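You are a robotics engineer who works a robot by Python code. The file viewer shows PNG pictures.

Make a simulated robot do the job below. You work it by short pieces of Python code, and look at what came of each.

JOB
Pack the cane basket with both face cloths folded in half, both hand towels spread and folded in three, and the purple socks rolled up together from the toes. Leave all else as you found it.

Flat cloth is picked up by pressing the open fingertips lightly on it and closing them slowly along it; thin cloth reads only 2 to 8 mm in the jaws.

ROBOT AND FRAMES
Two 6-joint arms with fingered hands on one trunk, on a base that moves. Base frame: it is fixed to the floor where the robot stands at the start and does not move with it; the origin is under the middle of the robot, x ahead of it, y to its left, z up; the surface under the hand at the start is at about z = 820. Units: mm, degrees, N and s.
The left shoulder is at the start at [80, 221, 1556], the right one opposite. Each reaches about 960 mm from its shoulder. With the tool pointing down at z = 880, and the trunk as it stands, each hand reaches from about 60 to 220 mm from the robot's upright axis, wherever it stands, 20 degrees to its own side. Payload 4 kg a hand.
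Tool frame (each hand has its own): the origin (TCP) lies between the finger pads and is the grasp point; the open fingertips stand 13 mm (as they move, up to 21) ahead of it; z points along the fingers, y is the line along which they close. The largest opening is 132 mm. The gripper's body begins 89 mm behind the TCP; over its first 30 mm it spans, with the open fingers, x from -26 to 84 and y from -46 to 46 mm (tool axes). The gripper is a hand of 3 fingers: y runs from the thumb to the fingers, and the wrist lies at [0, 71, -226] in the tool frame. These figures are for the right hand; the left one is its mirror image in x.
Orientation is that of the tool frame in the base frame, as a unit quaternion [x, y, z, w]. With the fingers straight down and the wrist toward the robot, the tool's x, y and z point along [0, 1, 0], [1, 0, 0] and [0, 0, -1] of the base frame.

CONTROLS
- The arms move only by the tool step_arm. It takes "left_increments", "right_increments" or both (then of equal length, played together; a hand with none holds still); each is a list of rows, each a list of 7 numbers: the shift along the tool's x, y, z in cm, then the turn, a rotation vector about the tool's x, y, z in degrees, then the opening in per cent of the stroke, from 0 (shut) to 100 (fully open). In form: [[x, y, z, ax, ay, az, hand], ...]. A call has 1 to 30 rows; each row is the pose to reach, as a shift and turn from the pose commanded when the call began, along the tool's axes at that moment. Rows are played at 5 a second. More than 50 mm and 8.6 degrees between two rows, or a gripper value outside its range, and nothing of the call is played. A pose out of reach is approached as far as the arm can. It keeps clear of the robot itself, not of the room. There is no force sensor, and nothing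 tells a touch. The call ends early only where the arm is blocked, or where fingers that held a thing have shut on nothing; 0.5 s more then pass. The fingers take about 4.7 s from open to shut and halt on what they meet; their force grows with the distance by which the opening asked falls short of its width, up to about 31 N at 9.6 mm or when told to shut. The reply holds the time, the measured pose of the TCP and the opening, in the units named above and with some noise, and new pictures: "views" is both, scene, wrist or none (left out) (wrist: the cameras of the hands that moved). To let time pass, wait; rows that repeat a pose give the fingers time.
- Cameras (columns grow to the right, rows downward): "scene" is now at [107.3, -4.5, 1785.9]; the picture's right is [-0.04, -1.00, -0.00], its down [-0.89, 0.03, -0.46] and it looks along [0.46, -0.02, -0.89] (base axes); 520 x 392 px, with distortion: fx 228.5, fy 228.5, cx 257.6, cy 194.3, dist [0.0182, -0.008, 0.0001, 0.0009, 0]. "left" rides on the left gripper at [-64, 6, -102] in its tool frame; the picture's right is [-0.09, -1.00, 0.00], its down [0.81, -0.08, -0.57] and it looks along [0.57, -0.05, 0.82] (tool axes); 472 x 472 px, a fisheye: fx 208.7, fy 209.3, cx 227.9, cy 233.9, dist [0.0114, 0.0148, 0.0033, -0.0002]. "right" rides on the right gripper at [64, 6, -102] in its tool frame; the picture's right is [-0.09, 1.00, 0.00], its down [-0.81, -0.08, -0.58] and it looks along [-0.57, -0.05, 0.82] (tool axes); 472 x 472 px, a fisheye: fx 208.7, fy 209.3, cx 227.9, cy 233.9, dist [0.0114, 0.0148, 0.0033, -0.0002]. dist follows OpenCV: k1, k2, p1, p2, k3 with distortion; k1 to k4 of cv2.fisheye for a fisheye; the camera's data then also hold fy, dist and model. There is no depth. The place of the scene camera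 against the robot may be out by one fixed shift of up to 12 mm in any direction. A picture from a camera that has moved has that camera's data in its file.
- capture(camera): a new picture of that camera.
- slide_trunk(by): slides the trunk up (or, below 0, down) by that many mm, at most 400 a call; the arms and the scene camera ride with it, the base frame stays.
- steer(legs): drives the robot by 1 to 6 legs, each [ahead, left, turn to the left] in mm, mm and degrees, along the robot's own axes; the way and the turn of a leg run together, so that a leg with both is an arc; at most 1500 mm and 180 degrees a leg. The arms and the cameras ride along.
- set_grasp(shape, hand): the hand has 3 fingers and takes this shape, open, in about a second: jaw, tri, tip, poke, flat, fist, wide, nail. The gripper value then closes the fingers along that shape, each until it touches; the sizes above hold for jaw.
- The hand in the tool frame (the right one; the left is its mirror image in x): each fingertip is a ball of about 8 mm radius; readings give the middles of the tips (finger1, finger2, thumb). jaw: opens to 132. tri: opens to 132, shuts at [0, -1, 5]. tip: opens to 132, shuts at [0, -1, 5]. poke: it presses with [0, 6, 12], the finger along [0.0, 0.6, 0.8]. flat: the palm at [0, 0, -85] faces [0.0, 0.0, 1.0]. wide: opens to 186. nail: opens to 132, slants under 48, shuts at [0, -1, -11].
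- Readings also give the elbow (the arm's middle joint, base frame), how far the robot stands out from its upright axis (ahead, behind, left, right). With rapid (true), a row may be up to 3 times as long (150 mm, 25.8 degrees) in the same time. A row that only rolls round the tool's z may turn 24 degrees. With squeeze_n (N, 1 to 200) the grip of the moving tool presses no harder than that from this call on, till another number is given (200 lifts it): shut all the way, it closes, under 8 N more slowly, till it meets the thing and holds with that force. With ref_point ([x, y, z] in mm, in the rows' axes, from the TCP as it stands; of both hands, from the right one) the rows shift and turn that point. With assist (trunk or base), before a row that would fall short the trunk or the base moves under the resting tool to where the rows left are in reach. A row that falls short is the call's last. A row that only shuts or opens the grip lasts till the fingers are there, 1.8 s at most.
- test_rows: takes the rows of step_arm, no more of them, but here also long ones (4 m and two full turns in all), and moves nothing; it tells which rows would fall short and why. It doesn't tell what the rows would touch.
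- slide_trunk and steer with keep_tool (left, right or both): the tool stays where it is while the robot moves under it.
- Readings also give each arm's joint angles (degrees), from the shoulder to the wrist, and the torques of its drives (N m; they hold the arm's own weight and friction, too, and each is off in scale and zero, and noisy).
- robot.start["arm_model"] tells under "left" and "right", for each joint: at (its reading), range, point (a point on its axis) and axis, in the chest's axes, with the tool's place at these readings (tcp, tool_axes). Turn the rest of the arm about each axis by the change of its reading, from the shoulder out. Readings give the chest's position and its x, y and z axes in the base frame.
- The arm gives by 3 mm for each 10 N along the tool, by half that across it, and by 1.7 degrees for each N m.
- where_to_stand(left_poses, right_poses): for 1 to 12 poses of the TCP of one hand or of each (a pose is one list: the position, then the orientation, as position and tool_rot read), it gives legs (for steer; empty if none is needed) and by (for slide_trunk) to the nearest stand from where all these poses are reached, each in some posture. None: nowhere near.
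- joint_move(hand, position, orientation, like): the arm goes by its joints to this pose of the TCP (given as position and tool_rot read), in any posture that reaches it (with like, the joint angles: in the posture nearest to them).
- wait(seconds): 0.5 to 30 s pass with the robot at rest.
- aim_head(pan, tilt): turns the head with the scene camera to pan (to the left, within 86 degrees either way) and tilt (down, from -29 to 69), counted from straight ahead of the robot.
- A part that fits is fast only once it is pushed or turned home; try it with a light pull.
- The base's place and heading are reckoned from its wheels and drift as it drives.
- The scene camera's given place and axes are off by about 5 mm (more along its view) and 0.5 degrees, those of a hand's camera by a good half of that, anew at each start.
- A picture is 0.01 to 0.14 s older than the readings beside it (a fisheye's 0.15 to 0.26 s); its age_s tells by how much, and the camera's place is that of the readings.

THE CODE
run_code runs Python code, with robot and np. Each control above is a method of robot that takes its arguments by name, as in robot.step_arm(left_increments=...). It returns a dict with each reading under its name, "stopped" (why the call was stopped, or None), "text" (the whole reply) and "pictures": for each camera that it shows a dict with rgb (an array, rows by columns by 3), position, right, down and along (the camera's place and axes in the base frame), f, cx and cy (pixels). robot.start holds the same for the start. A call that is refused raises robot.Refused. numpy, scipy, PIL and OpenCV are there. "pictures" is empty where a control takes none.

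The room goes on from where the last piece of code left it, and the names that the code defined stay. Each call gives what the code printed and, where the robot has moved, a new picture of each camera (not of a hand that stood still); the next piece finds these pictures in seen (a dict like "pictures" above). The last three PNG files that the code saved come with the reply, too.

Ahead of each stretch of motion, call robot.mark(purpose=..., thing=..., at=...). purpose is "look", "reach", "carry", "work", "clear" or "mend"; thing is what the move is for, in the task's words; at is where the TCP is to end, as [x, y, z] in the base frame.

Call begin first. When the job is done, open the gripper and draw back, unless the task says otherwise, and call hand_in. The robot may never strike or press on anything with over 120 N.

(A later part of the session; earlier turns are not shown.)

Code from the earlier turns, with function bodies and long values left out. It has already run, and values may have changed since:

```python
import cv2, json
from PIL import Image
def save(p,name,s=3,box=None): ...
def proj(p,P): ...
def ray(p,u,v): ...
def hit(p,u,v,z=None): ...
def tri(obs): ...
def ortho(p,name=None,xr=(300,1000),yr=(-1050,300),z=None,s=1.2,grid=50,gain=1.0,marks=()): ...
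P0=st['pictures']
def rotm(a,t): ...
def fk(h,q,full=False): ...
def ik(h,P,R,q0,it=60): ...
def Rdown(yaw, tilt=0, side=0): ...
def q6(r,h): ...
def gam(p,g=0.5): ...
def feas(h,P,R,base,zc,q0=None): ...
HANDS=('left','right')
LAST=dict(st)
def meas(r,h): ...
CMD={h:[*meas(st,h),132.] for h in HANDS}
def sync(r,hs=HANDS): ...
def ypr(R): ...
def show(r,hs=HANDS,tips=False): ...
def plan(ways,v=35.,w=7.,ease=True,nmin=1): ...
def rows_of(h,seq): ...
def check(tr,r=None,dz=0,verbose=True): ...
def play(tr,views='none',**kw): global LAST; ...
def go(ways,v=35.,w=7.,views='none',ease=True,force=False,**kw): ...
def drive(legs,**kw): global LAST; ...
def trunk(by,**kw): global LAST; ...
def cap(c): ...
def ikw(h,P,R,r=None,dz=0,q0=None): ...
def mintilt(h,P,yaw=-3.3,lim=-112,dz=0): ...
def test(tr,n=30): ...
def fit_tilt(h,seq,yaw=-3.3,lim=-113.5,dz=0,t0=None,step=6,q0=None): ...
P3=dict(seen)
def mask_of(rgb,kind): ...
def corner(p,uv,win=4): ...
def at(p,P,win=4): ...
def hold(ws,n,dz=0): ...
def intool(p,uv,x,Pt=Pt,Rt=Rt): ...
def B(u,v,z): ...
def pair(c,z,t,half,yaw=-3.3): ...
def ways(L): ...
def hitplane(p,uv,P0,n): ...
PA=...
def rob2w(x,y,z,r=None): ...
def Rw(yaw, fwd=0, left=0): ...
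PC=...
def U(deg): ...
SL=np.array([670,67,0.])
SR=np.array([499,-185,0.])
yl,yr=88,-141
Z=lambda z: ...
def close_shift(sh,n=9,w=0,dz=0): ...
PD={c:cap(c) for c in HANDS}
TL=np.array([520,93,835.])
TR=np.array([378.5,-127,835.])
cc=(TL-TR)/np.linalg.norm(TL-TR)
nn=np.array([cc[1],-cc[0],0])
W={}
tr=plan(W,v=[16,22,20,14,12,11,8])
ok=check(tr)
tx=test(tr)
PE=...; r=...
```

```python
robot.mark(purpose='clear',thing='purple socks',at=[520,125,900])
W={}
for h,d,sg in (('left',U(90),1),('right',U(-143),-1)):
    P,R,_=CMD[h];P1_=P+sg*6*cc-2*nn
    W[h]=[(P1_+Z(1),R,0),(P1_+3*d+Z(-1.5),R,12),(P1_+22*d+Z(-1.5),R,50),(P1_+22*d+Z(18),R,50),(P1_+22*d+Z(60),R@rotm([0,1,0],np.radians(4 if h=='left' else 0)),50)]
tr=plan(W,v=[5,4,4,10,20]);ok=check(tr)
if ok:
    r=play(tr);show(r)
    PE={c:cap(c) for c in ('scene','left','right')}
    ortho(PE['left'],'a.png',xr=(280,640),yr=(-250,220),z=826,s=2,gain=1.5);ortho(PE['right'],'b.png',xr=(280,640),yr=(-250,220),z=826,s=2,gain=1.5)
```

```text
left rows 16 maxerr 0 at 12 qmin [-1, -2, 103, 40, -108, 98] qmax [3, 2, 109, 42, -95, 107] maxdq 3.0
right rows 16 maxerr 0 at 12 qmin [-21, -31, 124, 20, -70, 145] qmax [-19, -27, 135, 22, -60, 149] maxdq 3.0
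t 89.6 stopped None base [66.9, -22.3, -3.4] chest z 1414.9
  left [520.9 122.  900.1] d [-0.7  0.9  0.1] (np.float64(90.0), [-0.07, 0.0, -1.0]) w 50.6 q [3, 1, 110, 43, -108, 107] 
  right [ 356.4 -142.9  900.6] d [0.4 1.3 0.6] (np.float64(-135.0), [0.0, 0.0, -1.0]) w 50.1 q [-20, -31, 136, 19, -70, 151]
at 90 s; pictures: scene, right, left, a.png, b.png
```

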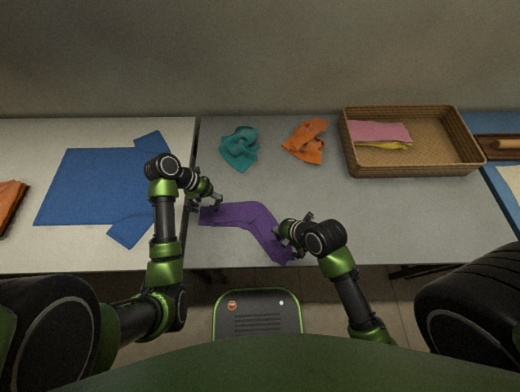

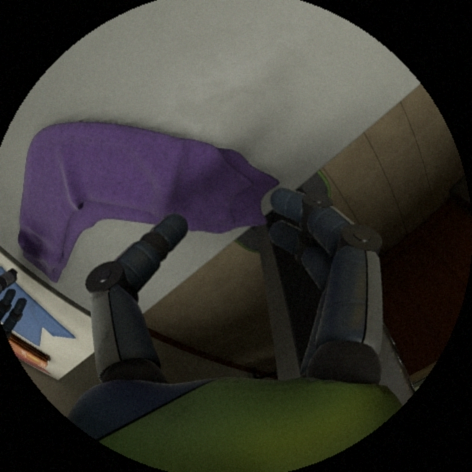

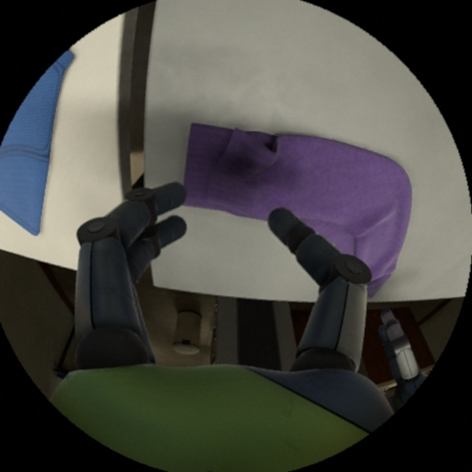

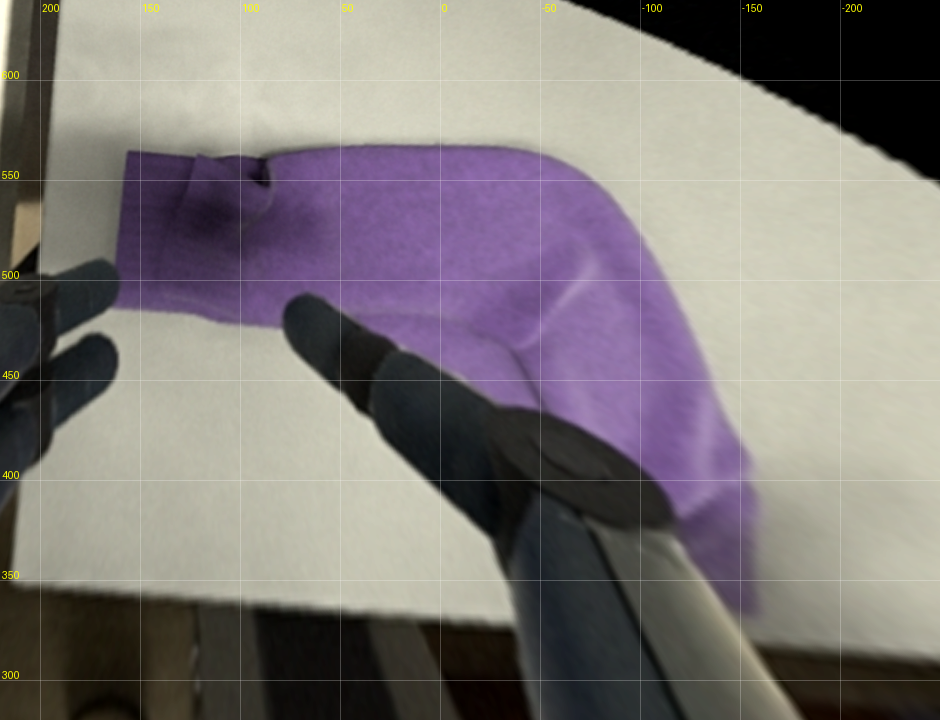

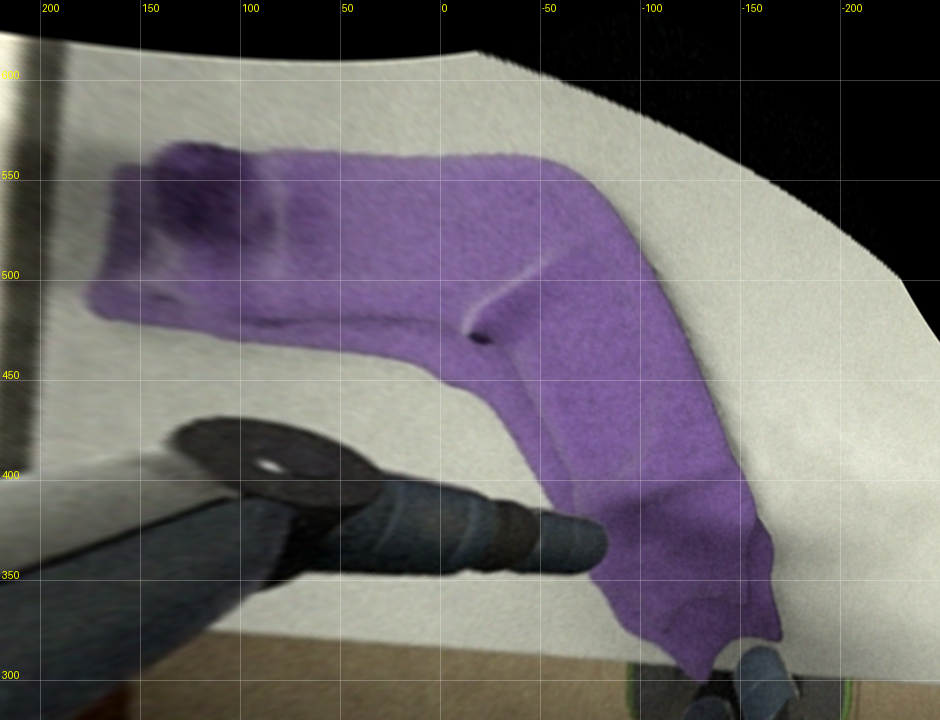

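```python
def drive_to(x,y,hd,**kw):
    bx,by,_=LAST['robot x, y, heading'];bh=np.arctan2(LAST['chest axes'][0][1],LAST['chest axes'][0][0])
    d=rotm([0,0,1],-bh)[:2,:2]@np.array([x-bx,y-by]);th=np.radians(hd)-bh
    M=np.eye(2) if abs(th)<1e-4 else np.array([[np.sin(th),-(1-np.cos(th))],[1-np.cos(th),np.sin(th)]])/th
    a=np.linalg.solve(M,d);return drive([[float(a[0]),float(a[1]),float(np.degrees(th))]],**kw)
robot.mark(purpose='reach',thing='orange hand towel',at=[835,-235,880])
r=drive_to(170,-349,7);show(r)
PF={c:cap(c) for c in ('scene','left','right')}
ortho(PF['scene'],'a.png',xr=(280,1030),yr=(-800,220),z=824,s=1.5,gain=1.3)
```

```text
t 92.3 stopped None base [166.0, -346.6, 6.7] chest z 1414.9
  left [ 589.1 -127.6  900. ] d [0. 0. 0.] (np.float64(100.4), [-0.07, -0.01, -1.0]) w 50.6 q [3, 1, 110, 43, -108, 107] 
  right [ 474.3 -418.4  900. ] d [0. 0. 0.] (np.float64(-124.6), [0.0, 0.0, -1.0]) w 50.1 q [-20, -31, 136, 19, -70, 151]
at 92 s; pictures: scene, right, left, a.png
```

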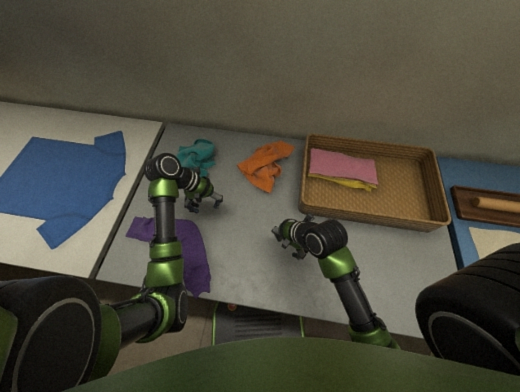

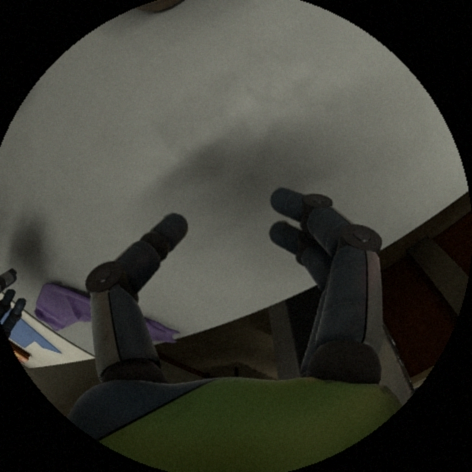

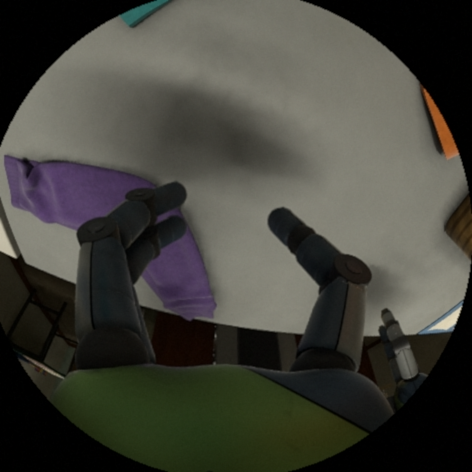

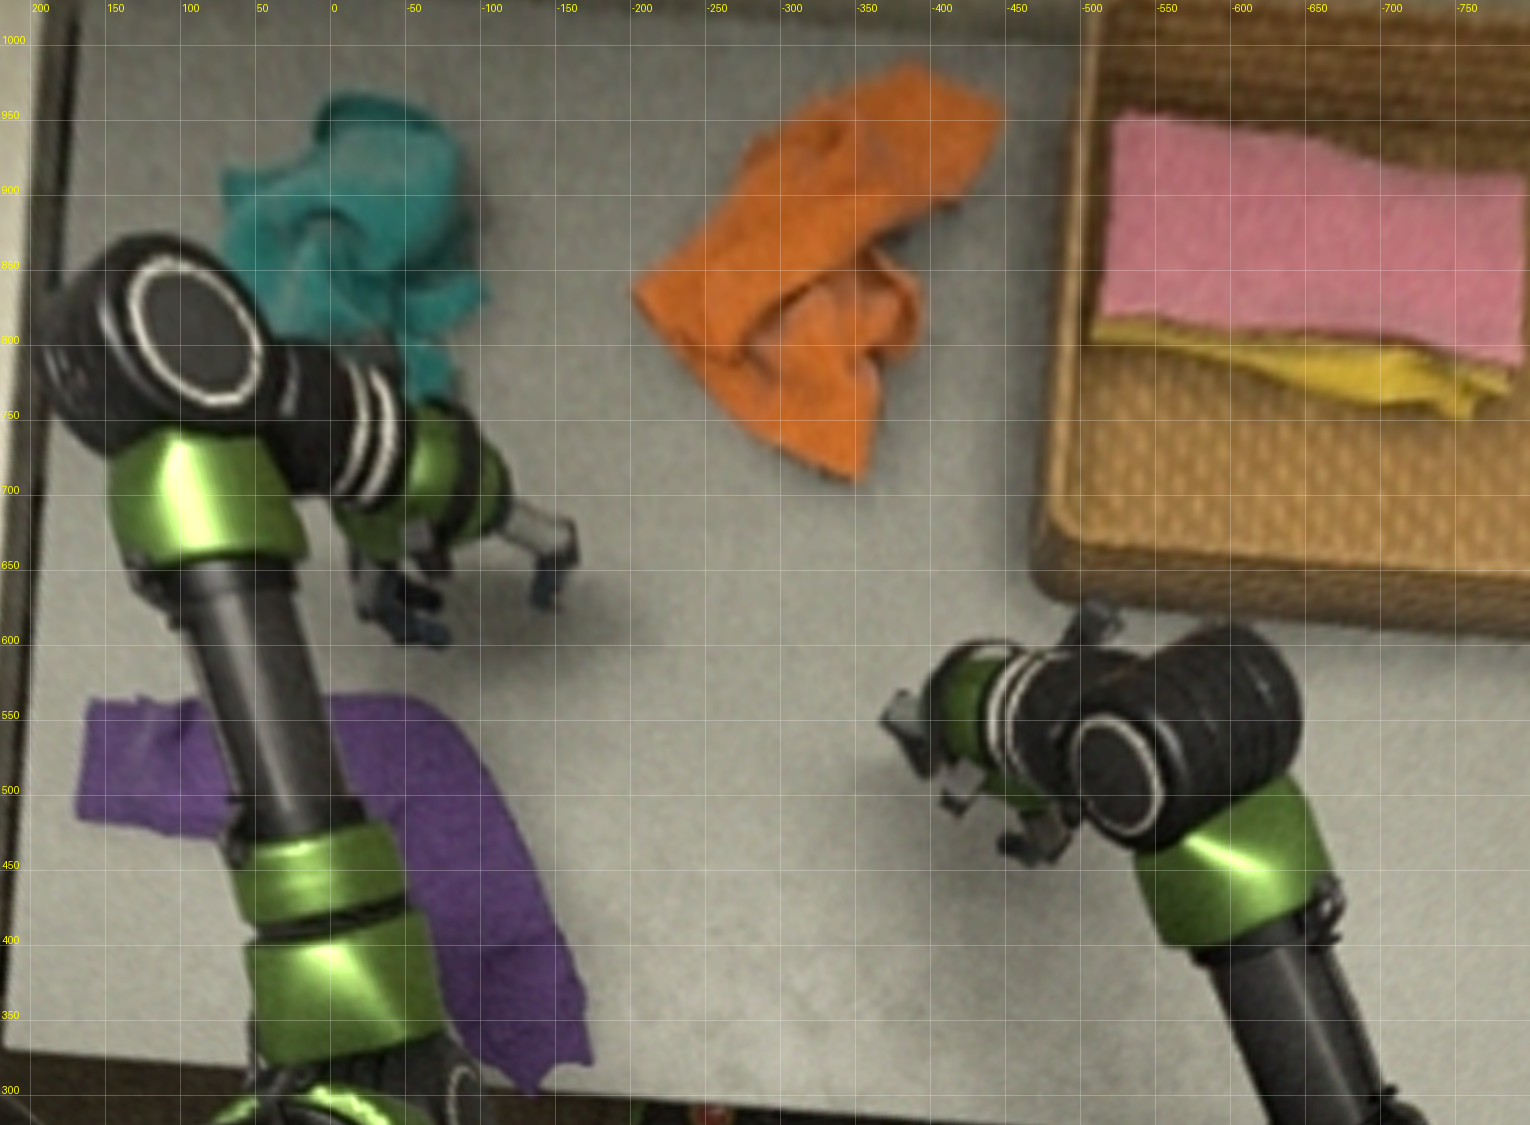

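```python
r=go({'left':[([740,-180,935],Rw(103,2),44),([826,-212,925],Rw(105,0),36)]},v=35);show(r,['left'])
PG=cap('left')
ortho(PG,'a.png',xr=(680,1000),yr=(-480,-120),z=828,s=3,gain=1.4)
save(gam(PG,0.8),'b.png',3,(130,30,472,330))
```

```text
t 94.7 stopped None base [166.0, -346.6, 6.7] chest z 1414.9
  left [ 825.5 -211.6  925.8] d [-0.5  0.4  0.8] (np.float64(105.1), [0.0, 0.0, -1.0]) w 36.1 q [-9, 34, 66, 38, -87, 110]
at 95 s; pictures: scene, left, a.png, b.png
```

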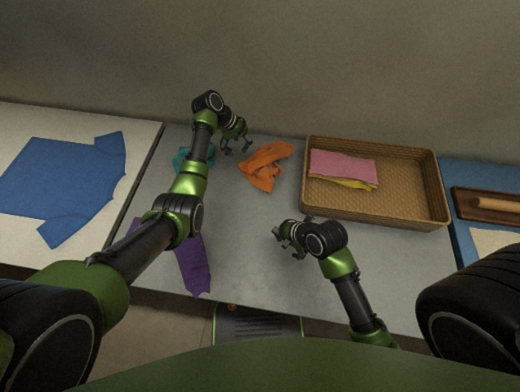

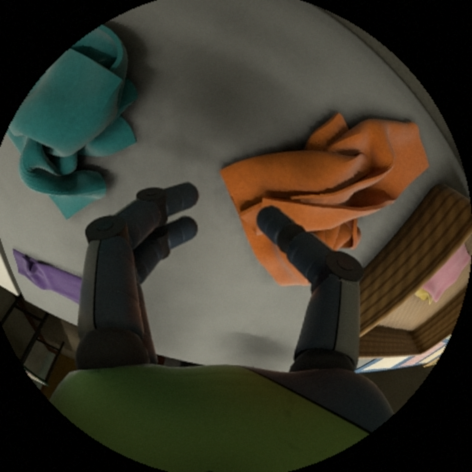

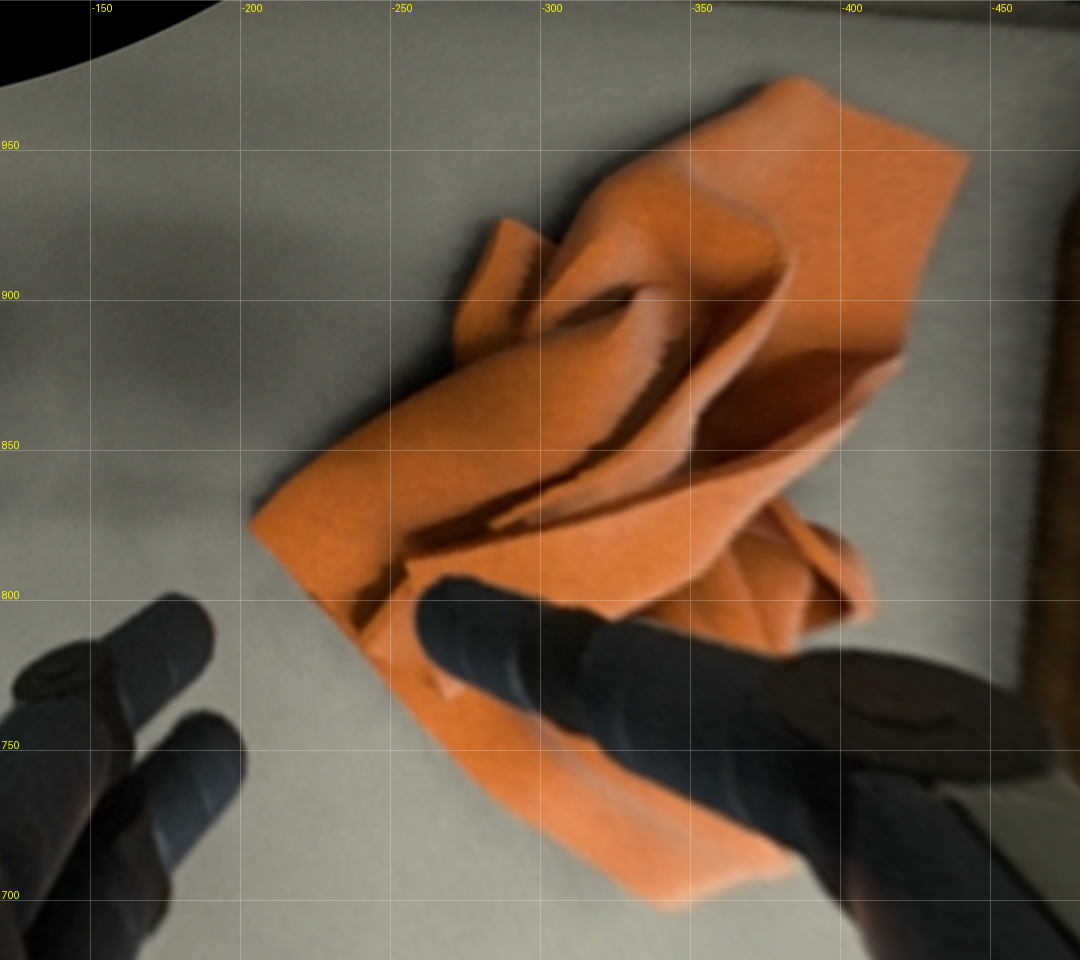

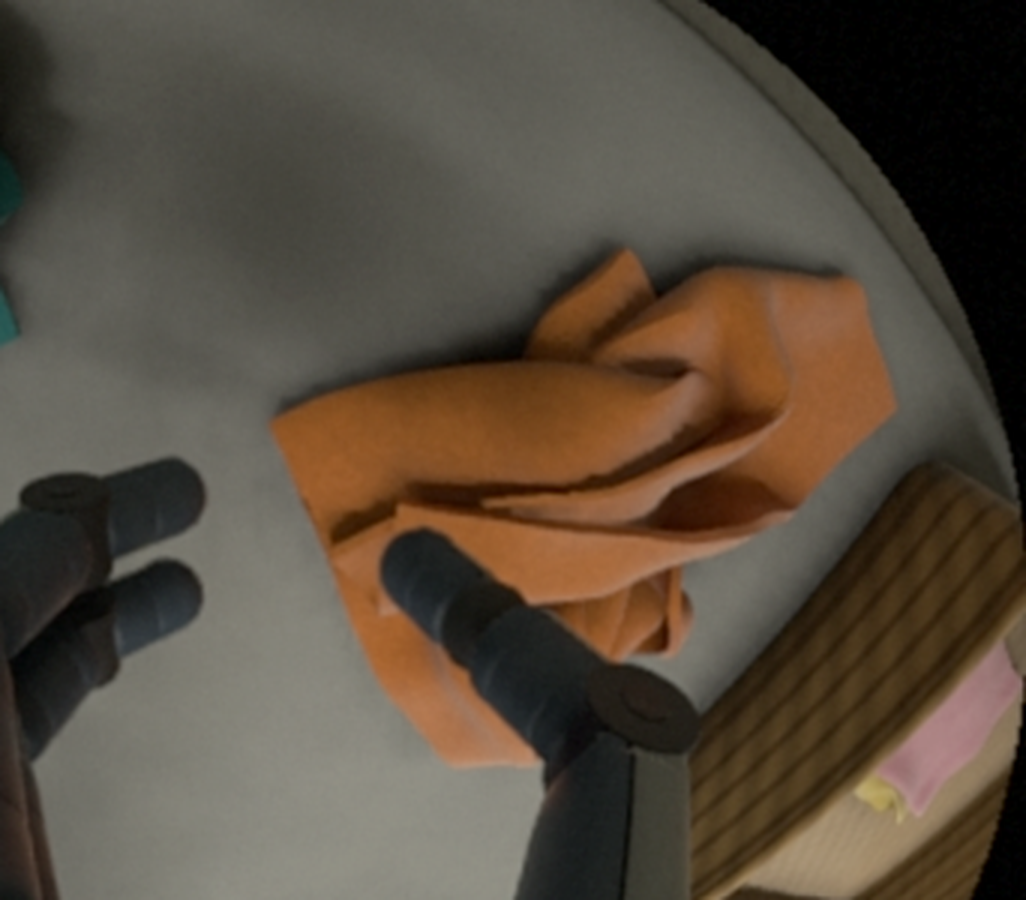

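```python
def avg(c,n=6):
    ps=[cap(c) for i in range(n)];p=dict(ps[-1]);p['rgb']=np.mean([q['rgb'] for q in ps],0).round().astype(np.uint8);return p
def look(p,P,half=70,size=600,g=0.8,up=None,marks=()):
    # virtual pinhole view from the camera towards P, half = half-width in mm at P
    P=np.array(P,float);d=P-p['position'];D=np.linalg.norm(d);d/=D
    upv=np.array([0,0,1.]) if up is None else np.array(up,float)
    rt=np.cross(d,upv);rt/=np.linalg.norm(rt);dn=np.cross(d,rt)
    a=np.linspace(-half,half,size);A,B_=np.meshgrid(a,a)
    u,v,ok=proj(p,P+A[...,None]*rt+B_[...,None]*dn)
    im=cv2.remap(gam(p,g),u.astype(np.float32),v.astype(np.float32),cv2.INTER_CUBIC);im[~ok]=0
    for m in marks:
        e=np.array(m,float)-p['position'];e=e*D/(e@d);x=(e@rt+half)/(2*half)*(size-1);y=(e@dn+half)/(2*half)*(size-1)
        cv2.circle(im,(int(x),int(y)),5,(255,255,255),1)
    def back(x,y):
        u,v,_=proj(p,P+(x/(size-1)*2-1)*half*rt+(y/(size-1)*2-1)*half*dn);return p,float(u),float(v)
    return im,back
def sheet(ims,name,cols=3):
    ims=list(ims)
    while len(ims)%cols: ims.append(np.zeros_like(ims[0]))
    Image.fromarray(np.vstack([np.hstack(ims[i:i+cols]) for i in range(0,len(ims),cols)])).save(name)
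PG=avg('left');PS=avg('scene',10)
V=[look(p,[810,-255,845],80,520,up=u) for p,u in ((PG,[1,0,0]),(PS,[1,0,0]),(P0['right'],None),(PC['left'],None),(PA['left'],None),(P3['left'],None))]
sheet([v[0] for v in V],'a.png')
```

```text
at 95 s; pictures: a.png
```

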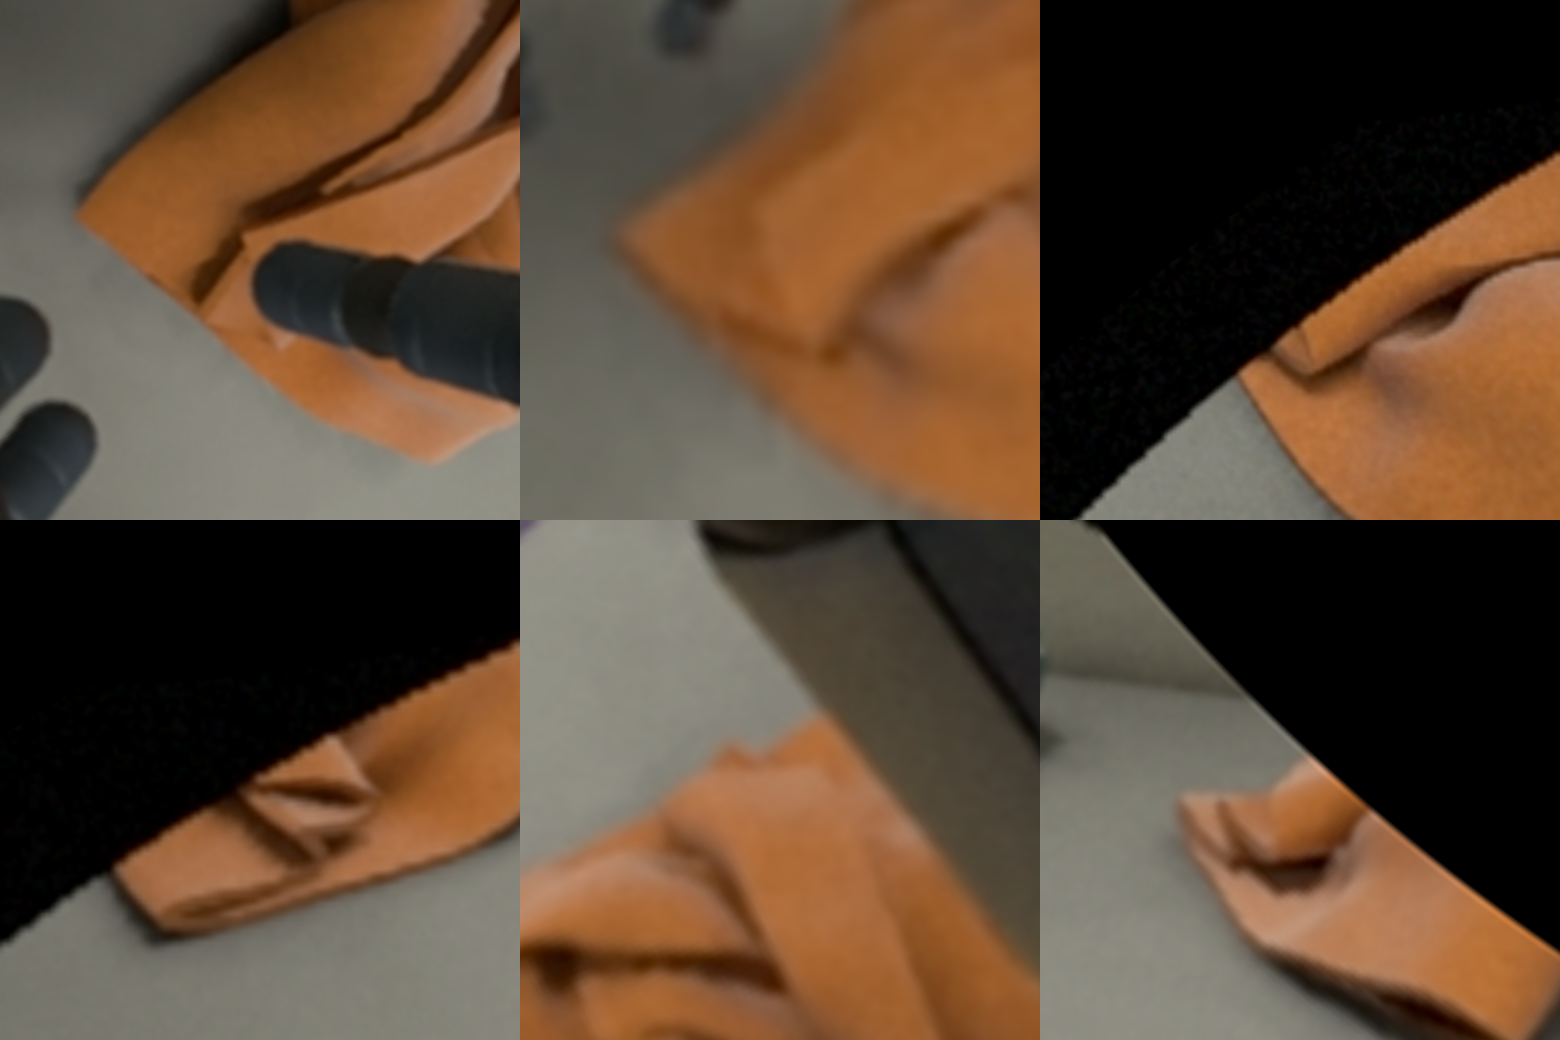

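```python
def bk(i,x,y): return V[i][1](x%520,y%520)
def shifted(p,d):
    q=dict(p);q['position']=p['position']+np.array(d,float);return q
# scene offset from flat features
for nm,a,b in (('tip',bk(0,78,214),bk(1,612,240)),):
    print(nm,hit(*a,z=828).round(1),hit(*b,z=828).round(1),hit(*bk(3,158,935),z=826).round(1))
print('far corner',hit(PG,130+897/3,30+408/3,z=825).round(1))
dS=hit(*bk(0,78,214),z=828)-hit(*bk(1,612,240),z=828)
def sc(x,y):
    p,u,v=bk(1,x,y);return shifted(p,dS),u,v
print('corner',tri([bk(0,245,235),sc(757,205)]),tri([bk(0,245,235),bk(3,332,735)]))
print('fold1',tri([bk(0,285,347),sc(818,355)]),tri([bk(0,285,347),bk(3,378,797)]))
print('fold2',tri([bk(0,205,320),bk(3,243,792)]))
for yaw in (60,70,80,90):
    for t in (0,20,35):
        q,e=ikw('left',[818,-262,850],Rdown(yaw,t));print(yaw,t,Rdown(yaw,t)[:,2].round(2),q.round(),round(e))
```

```text
tip [ 825.2 -203.6  828. ] [ 832.7 -199.5  828. ] [ 824.1 -197.5  826. ]
far corner [ 949.1 -448.2  825. ]
corner (array([ 820.31707135, -250.85227822,  848.27056088]), [1.7, 1.7]) (array([ 803.7773363 , -258.74131647,  849.96920798]), [17.5, 17.5])
fold1 (array([ 772.36925698, -268.8818163 ,  835.56392791]), [1.1, 1.1]) (array([ 774.21993336, -266.31035887,  838.05598851]), [0.7, 0.7])
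fold2 (array([ 804.4186274 , -230.01956069,  860.41818678]), [4.4, 4.4])
60 0 [ 0.  0. -1.] [-14.  63.   2.  37. -80.  54.] 6
60 20 [-0.17 -0.3  -0.94] [ -9.  60.   2.  48. -97.  51.] 54
60 35 [-0.29 -0.5  -0.82] [  -5.   44.   32.   62. -109.   62.] 72
70 0 [ 0.  0. -1.] [-14.  50.  25.  39. -86.  70.] 0
70 20 [-0.12 -0.32 -0.94] [ -8.  59.   2.  53. -90.  55.] 34
70 35 [-0.2  -0.54 -0.82] [  -4.   57.    2.   62. -101.   52.] 71
80 0 [ 0.  0. -1.] [-14.  44.  36.  40. -84.  81.] 0
80 20 [-0.06 -0.34 -0.94] [ -7.  58.   2.  59. -83.  59.] 13
80 35 [-0.1  -0.56 -0.82] [ -3.  55.   2.  69. -93.  55.] 43
90 0 [ 0.  0. -1.] [-14.  40.  43.  40. -80.  91.] 0
90 20 [-0.   -0.34 -0.94] [ -7.  43.  31.  61. -82.  76.] 0
90 35 [-0.   -0.57 -0.82] [ -3.  54.   2.  75. -85.  56.] 17
at 95 s; pictures: none, as the robot has not moved
```

```python
robot.mark(purpose='reach',thing='orange hand towel',at=[815,-262,847])
r=go({'left':[([816,-258,884],Rdown(73),36)]},v=18);show(r,['left'])
PH=avg('left')
V=[look(p,[820,-265,845],75,760,up=[1,0,0],marks=[[820.3,-250.9,848.3],[773,-268,836]]) for p in (PG,PH)]
sheet([v[0] for v in V],'a.png',2)
```

```text
t 96.7 stopped None base [166.0, -346.6, 6.7] chest z 1414.9
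  left [ 815.7 -257.6  883.7] d [-0.3  0.4 -0.3] (np.float64(73.2), [0.0, 0.0, -1.0]) w 36.4 q [-14, 42, 46, 39, -95, 81]
at 97 s; pictures: scene, left, a.png
```

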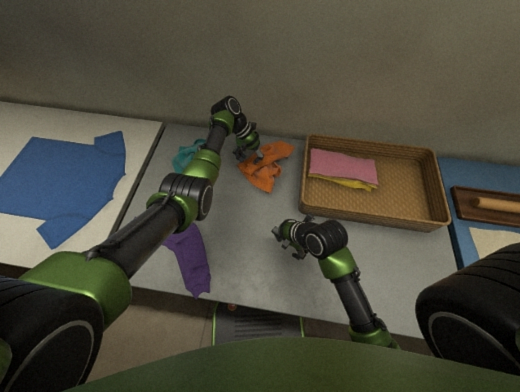

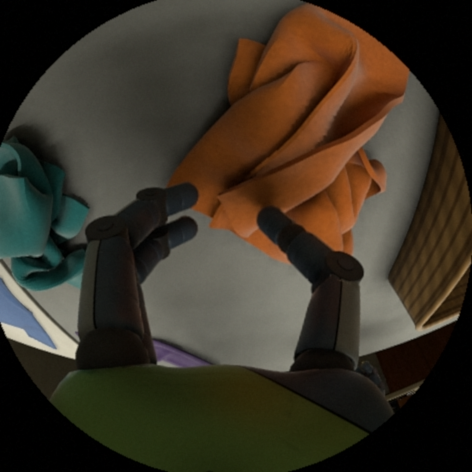

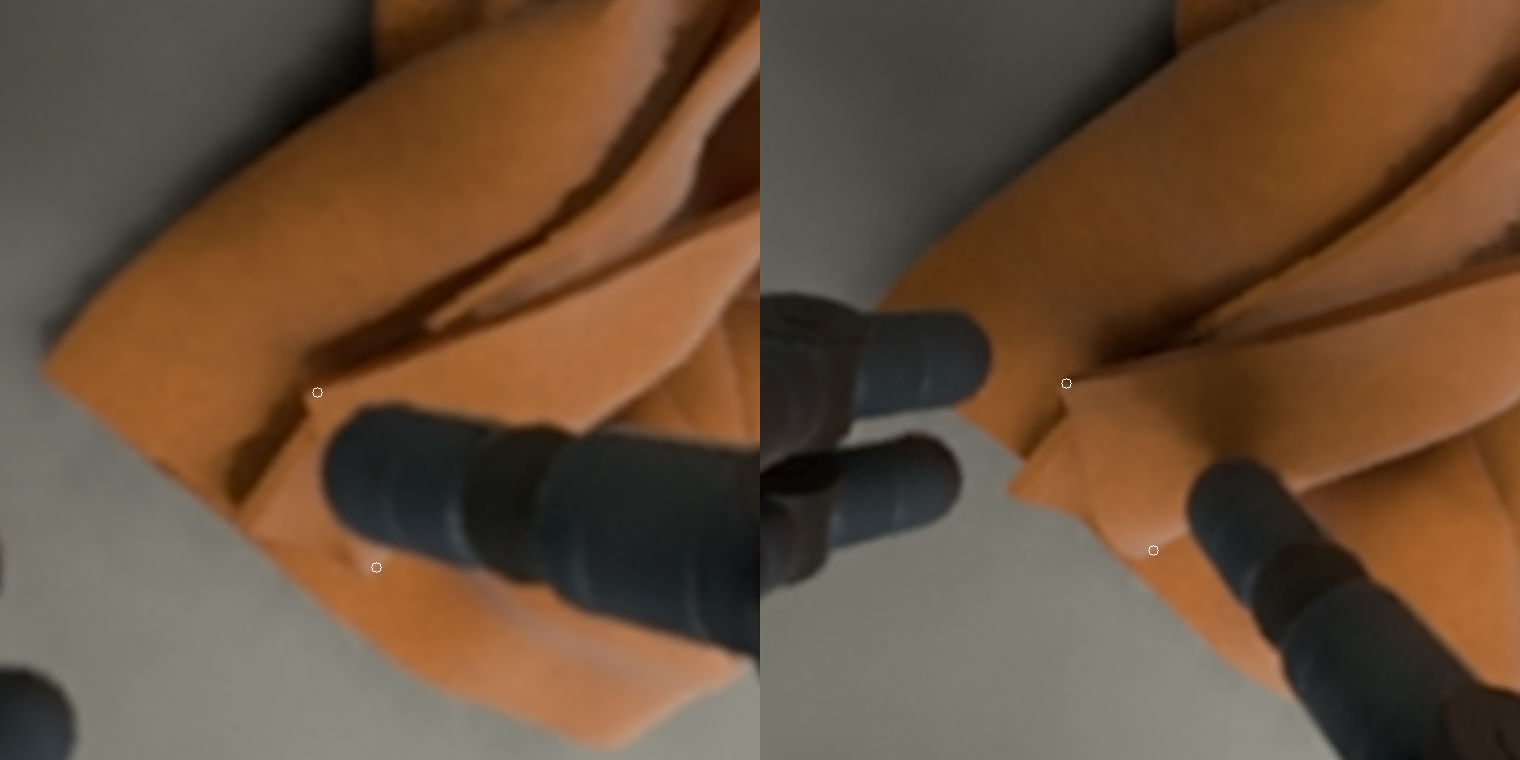

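```python
def bk(i,x,y,n=760): return V[i][1](x%n,y%n)
for nm,a,b in (('corner',(305,395),(1061,387)),('pleat',(243,527),(1008,491)),('fold1',(365,575),(1138,559)),('ridge end',(428,324),(1195,331))):
    print(nm,tri([bk(0,*a),bk(1,*b)]))
print(tri([bk(0,305,395),bk(1,1061,387),sc(757,205)] ) if False else '')
```

```text
corner (array([ 818.68384444, -249.38273814,  845.42967705]), [0.3, 0.3])
pleat (array([ 792.30863197, -236.56629176,  842.77741565]), [0.2, 0.2])
fold1 (array([ 773.03349622, -264.34650539,  838.81305176]), [0.4, 0.4])
ridge end (array([ 830.07513258, -275.67808048,  844.42020312]), [0.0, 0.0])
at 97 s; pictures: none, as the robot has not moved
```

```python
Rg=Rdown(79,9);F=np.array([822,-238,839.5]);w0=30
Pg=F-Rg@[0,w0/2+8,5]
print(Pg,ikw('left',Pg,Rg),ikw('left',Pg+Rg@[0,14,0],Rg))
tr=plan({'left':[(Pg+Z(14),Rg,w0),(Pg,Rg,w0)]},v=[10,5]);ok=check(tr);tx=test(tr);print(tx)
if ok and 'every row' in tx:
    r=play(tr);show(r,['left'],tips=True)
    PI=avg('left',3)
    r=play(close_shift({'left':Rg@[0,13,0]},n=8));show(r,['left'],tips=True)
    PJ=avg('left',3)
    save(np.hstack([gam(PI,0.7)[90:330,110:350],gam(PJ,0.7)[90:330,110:350]]),'a.png',3.2)
```

```text
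[ 817.81466966 -259.53165803  848.0364344 ] (array([-10.38379744,  48.84460596,  23.86536457,  48.72853779,
       -84.31429937,  72.10089299]), np.float64(0.1030942712966774)) (array([ -9.12656074,  51.56505507,  18.01012882,  48.66884623,
       -83.13695169,  68.94082038]), np.float64(0.07037807948009454))
left rows 7 maxerr 0 at 4 qmin [-13, 44, 24, 41, -93, 72] qmax [-10, 49, 41, 49, -84, 79] maxdq 5.0
every row is in reach
left fingertips at the last pose, as now bent (base frame): [[834.0, -237.0, 839.0], [811.0, -232.0, 839.0], [813.0, -286.0, 848.0]]
t 98.5 stopped None base [166.1, -346.6, 6.7] chest z 1415.0
  left [ 817.8 -259.3  848.7] d [-0.   0.2  0.7] (np.float64(78.8), [-0.03, -0.15, -0.99]) w 30.6 q [-10, 46, 30, 48, -86, 74] [[-11.8, 22.9, 5.2], [12.5, 22.8, 6.4], [0.1, -24.0, 4.4]]
t 100.9 stopped None base [166.0, -346.6, 6.7] chest z 1415.0
  left [ 820.7 -246.8  845.9] d [ 0.4  0.1 -0.1] (np.float64(78.8), [-0.03, -0.15, -0.99]) w 11.2 q [-9, 48, 26, 48, -86, 72] [[-12.1, 8.9, 3.4], [11.7, 8.9, 3.2], [0.1, -4.4, -0.7]]
at 101 s; pictures: scene, left, a.png
```

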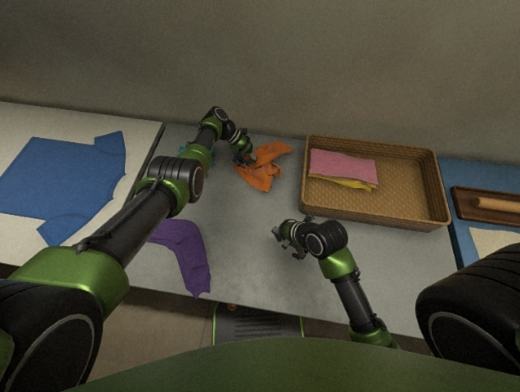

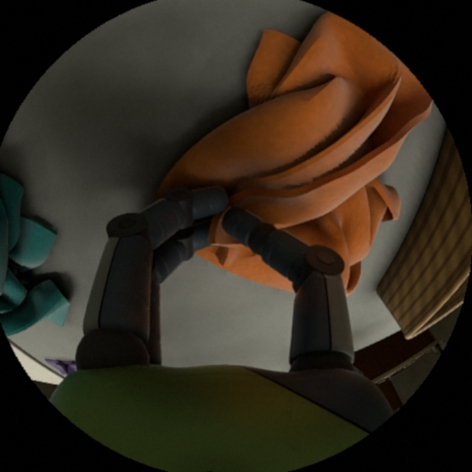

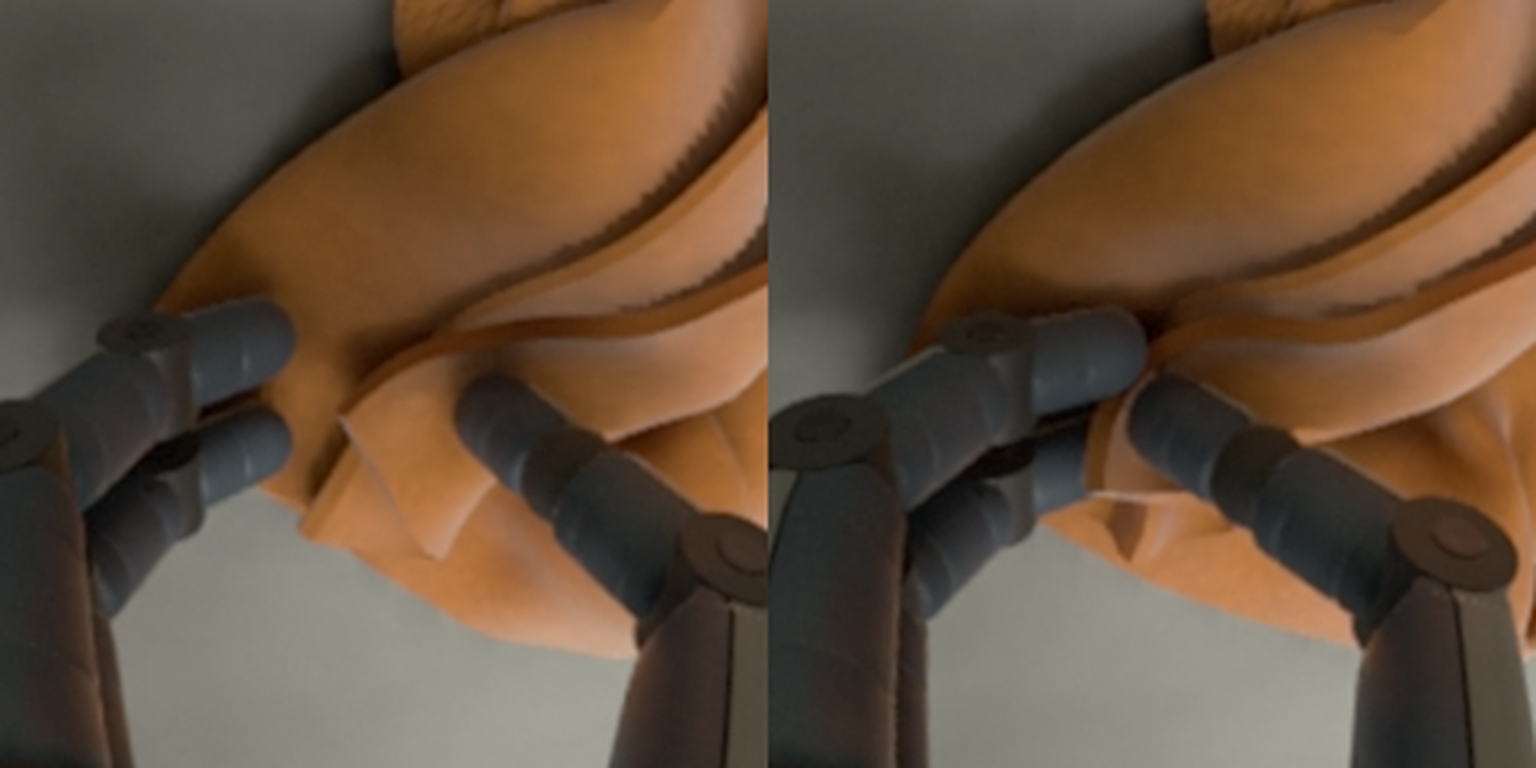

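```python
robot.mark(purpose='work',thing='orange hand towel',at=[680,-190,950])
r=go({'left':[([815,-243,885],Rdown(85,9)),([760,-215,935],Rdown(98,10)),([690,-185,955],Rdown(108,12))]},v=[12,20,22]);show(r,['left'])
PK=avg('left',3);PS=avg('scene',6)
ortho(PS,'a.png',xr=(500,1030),yr=(-550,0),z=824,s=2,gain=1.3)
save(gam(PK,0.7),'b.png',2.5)
```

```text
t 104.0 stopped None base [166.0, -346.6, 6.7] chest z 1415.0
  left [ 690.3 -184.6  955.6] d [0.3 0.4 0.6] (np.float64(107.8), [0.07, -0.2, -0.98]) w 10.1 q [-1, 11, 104, 51, -96, 116]
at 104 s; pictures: scene, left, a.png, b.png
```

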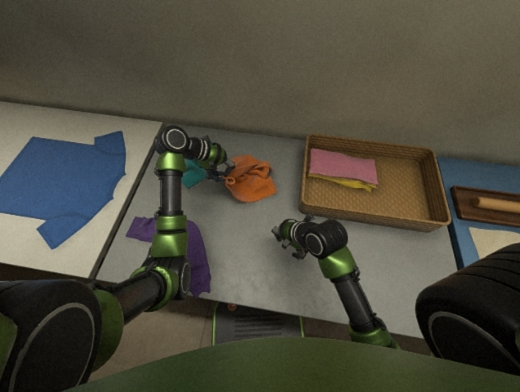

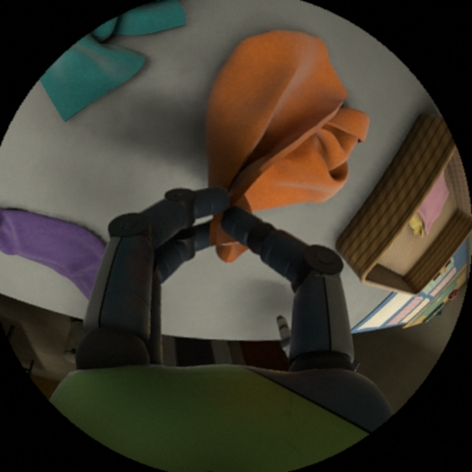

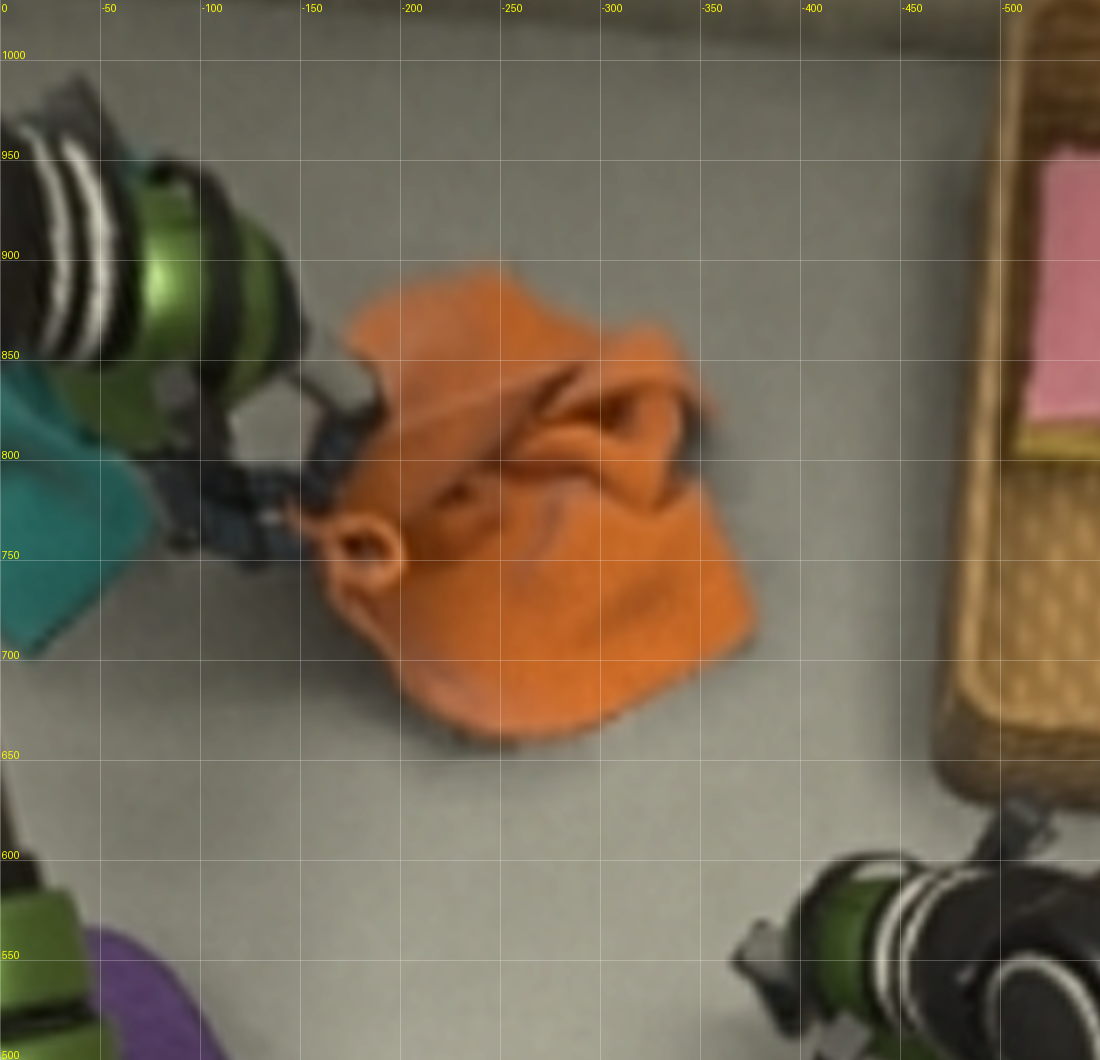

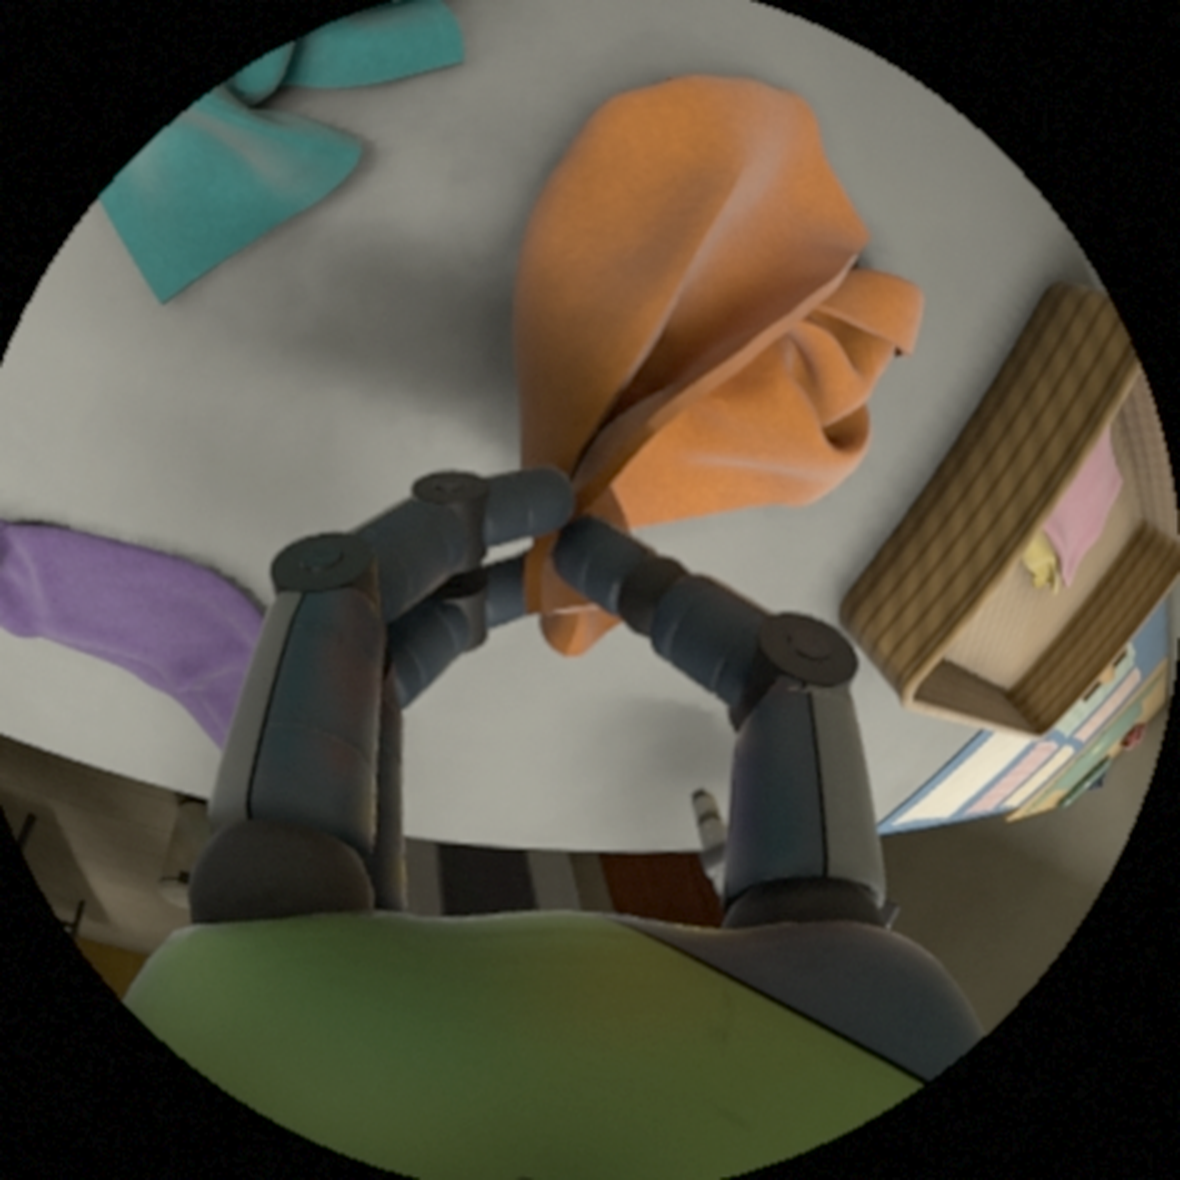

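```python
def Rax(zdir,ydir):
    z=np.array(zdir,float);z/=np.linalg.norm(z);y=np.array(ydir,float);y-=z*(y@z);y/=np.linalg.norm(y);return np.c_[np.cross(y,z),y,z]
for P in ([660,-250,1100],[650,-260,1330]):
  for yaw in (110,125,140):
    print(P,yaw,[(t,)+(lambda qe:(qe[0].round().astype(int).tolist(),round(qe[1])))(ikw('left',P,Rdown(yaw,t))) for t in (25,45,65)])
```

```text
[660, -250, 1100] 110 [(25, [-4, 13, 122, 61, -96, 137], 0), (45, [3, 6, 119, 80, -85, 126], 0), (65, [7, 1, 111, 102, -79, 110], 0)]
[660, -250, 1100] 125 [(25, [-7, 8, 129, 48, -87, 146], 0), (45, [0, -2, 127, 69, -71, 131], 0), (65, [4, -8, 120, 96, -63, 107], 0)]
[660, -250, 1100] 140 [(25, [-12, 5, 134, 32, -80, 157], 0), (45, [-6, -8, 134, 52, -56, 141], 0), (65, [-3, -16, 127, 89, -42, 105], 0)]
[650, -260, 1330] 110 [(25, [-6, 44, 127, 68, -112, 171], 0), (45, [2, 33, 131, 78, -92, 164], 0), (65, [6, 21, 131, 91, -73, 151], 0)]
[650, -260, 1330] 125 [(25, [-9, 43, 133, 52, -113, 172], 18), (45, [-1, 30, 140, 60, -90, 171], 0), (65, [3, 15, 141, 72, -66, 157], 0)]
[650, -260, 1330] 140 [(25, [-14, 42, 138, 33, -115, 172], 32), (45, [-8, 28, 147, 38, -91, 172], 19), (65, [-5, 10, 147, 48, -61, 165], 24)]
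at 104 s; pictures: none, as the robot has not moved
```

```python
robot.mark(purpose='work',thing='orange hand towel',at=[670,-255,1320])
r=go({'left':[([690,-215,1100],Rdown(108,35)),([670,-255,1320],Rdown(106,60))]},v=35);show(r,['left'])
PK=avg('left',3);PS=avg('scene',6)
save(gam(PS,0.8),'a.png',6,(150,40,350,240))
save(gam(PK,0.7),'b.png',2)
```

```text
t 107.4 stopped None base [166.0, -346.6, 6.7] chest z 1414.9
  left [ 669.4 -254.  1320.6] d [-0.6  1.   0.6] (np.float64(106.1), [0.24, -0.83, -0.5]) w 9.1 q [6, 25, 126, 92, -80, 150]
at 109 s; pictures: scene, left, a.png, b.png
```

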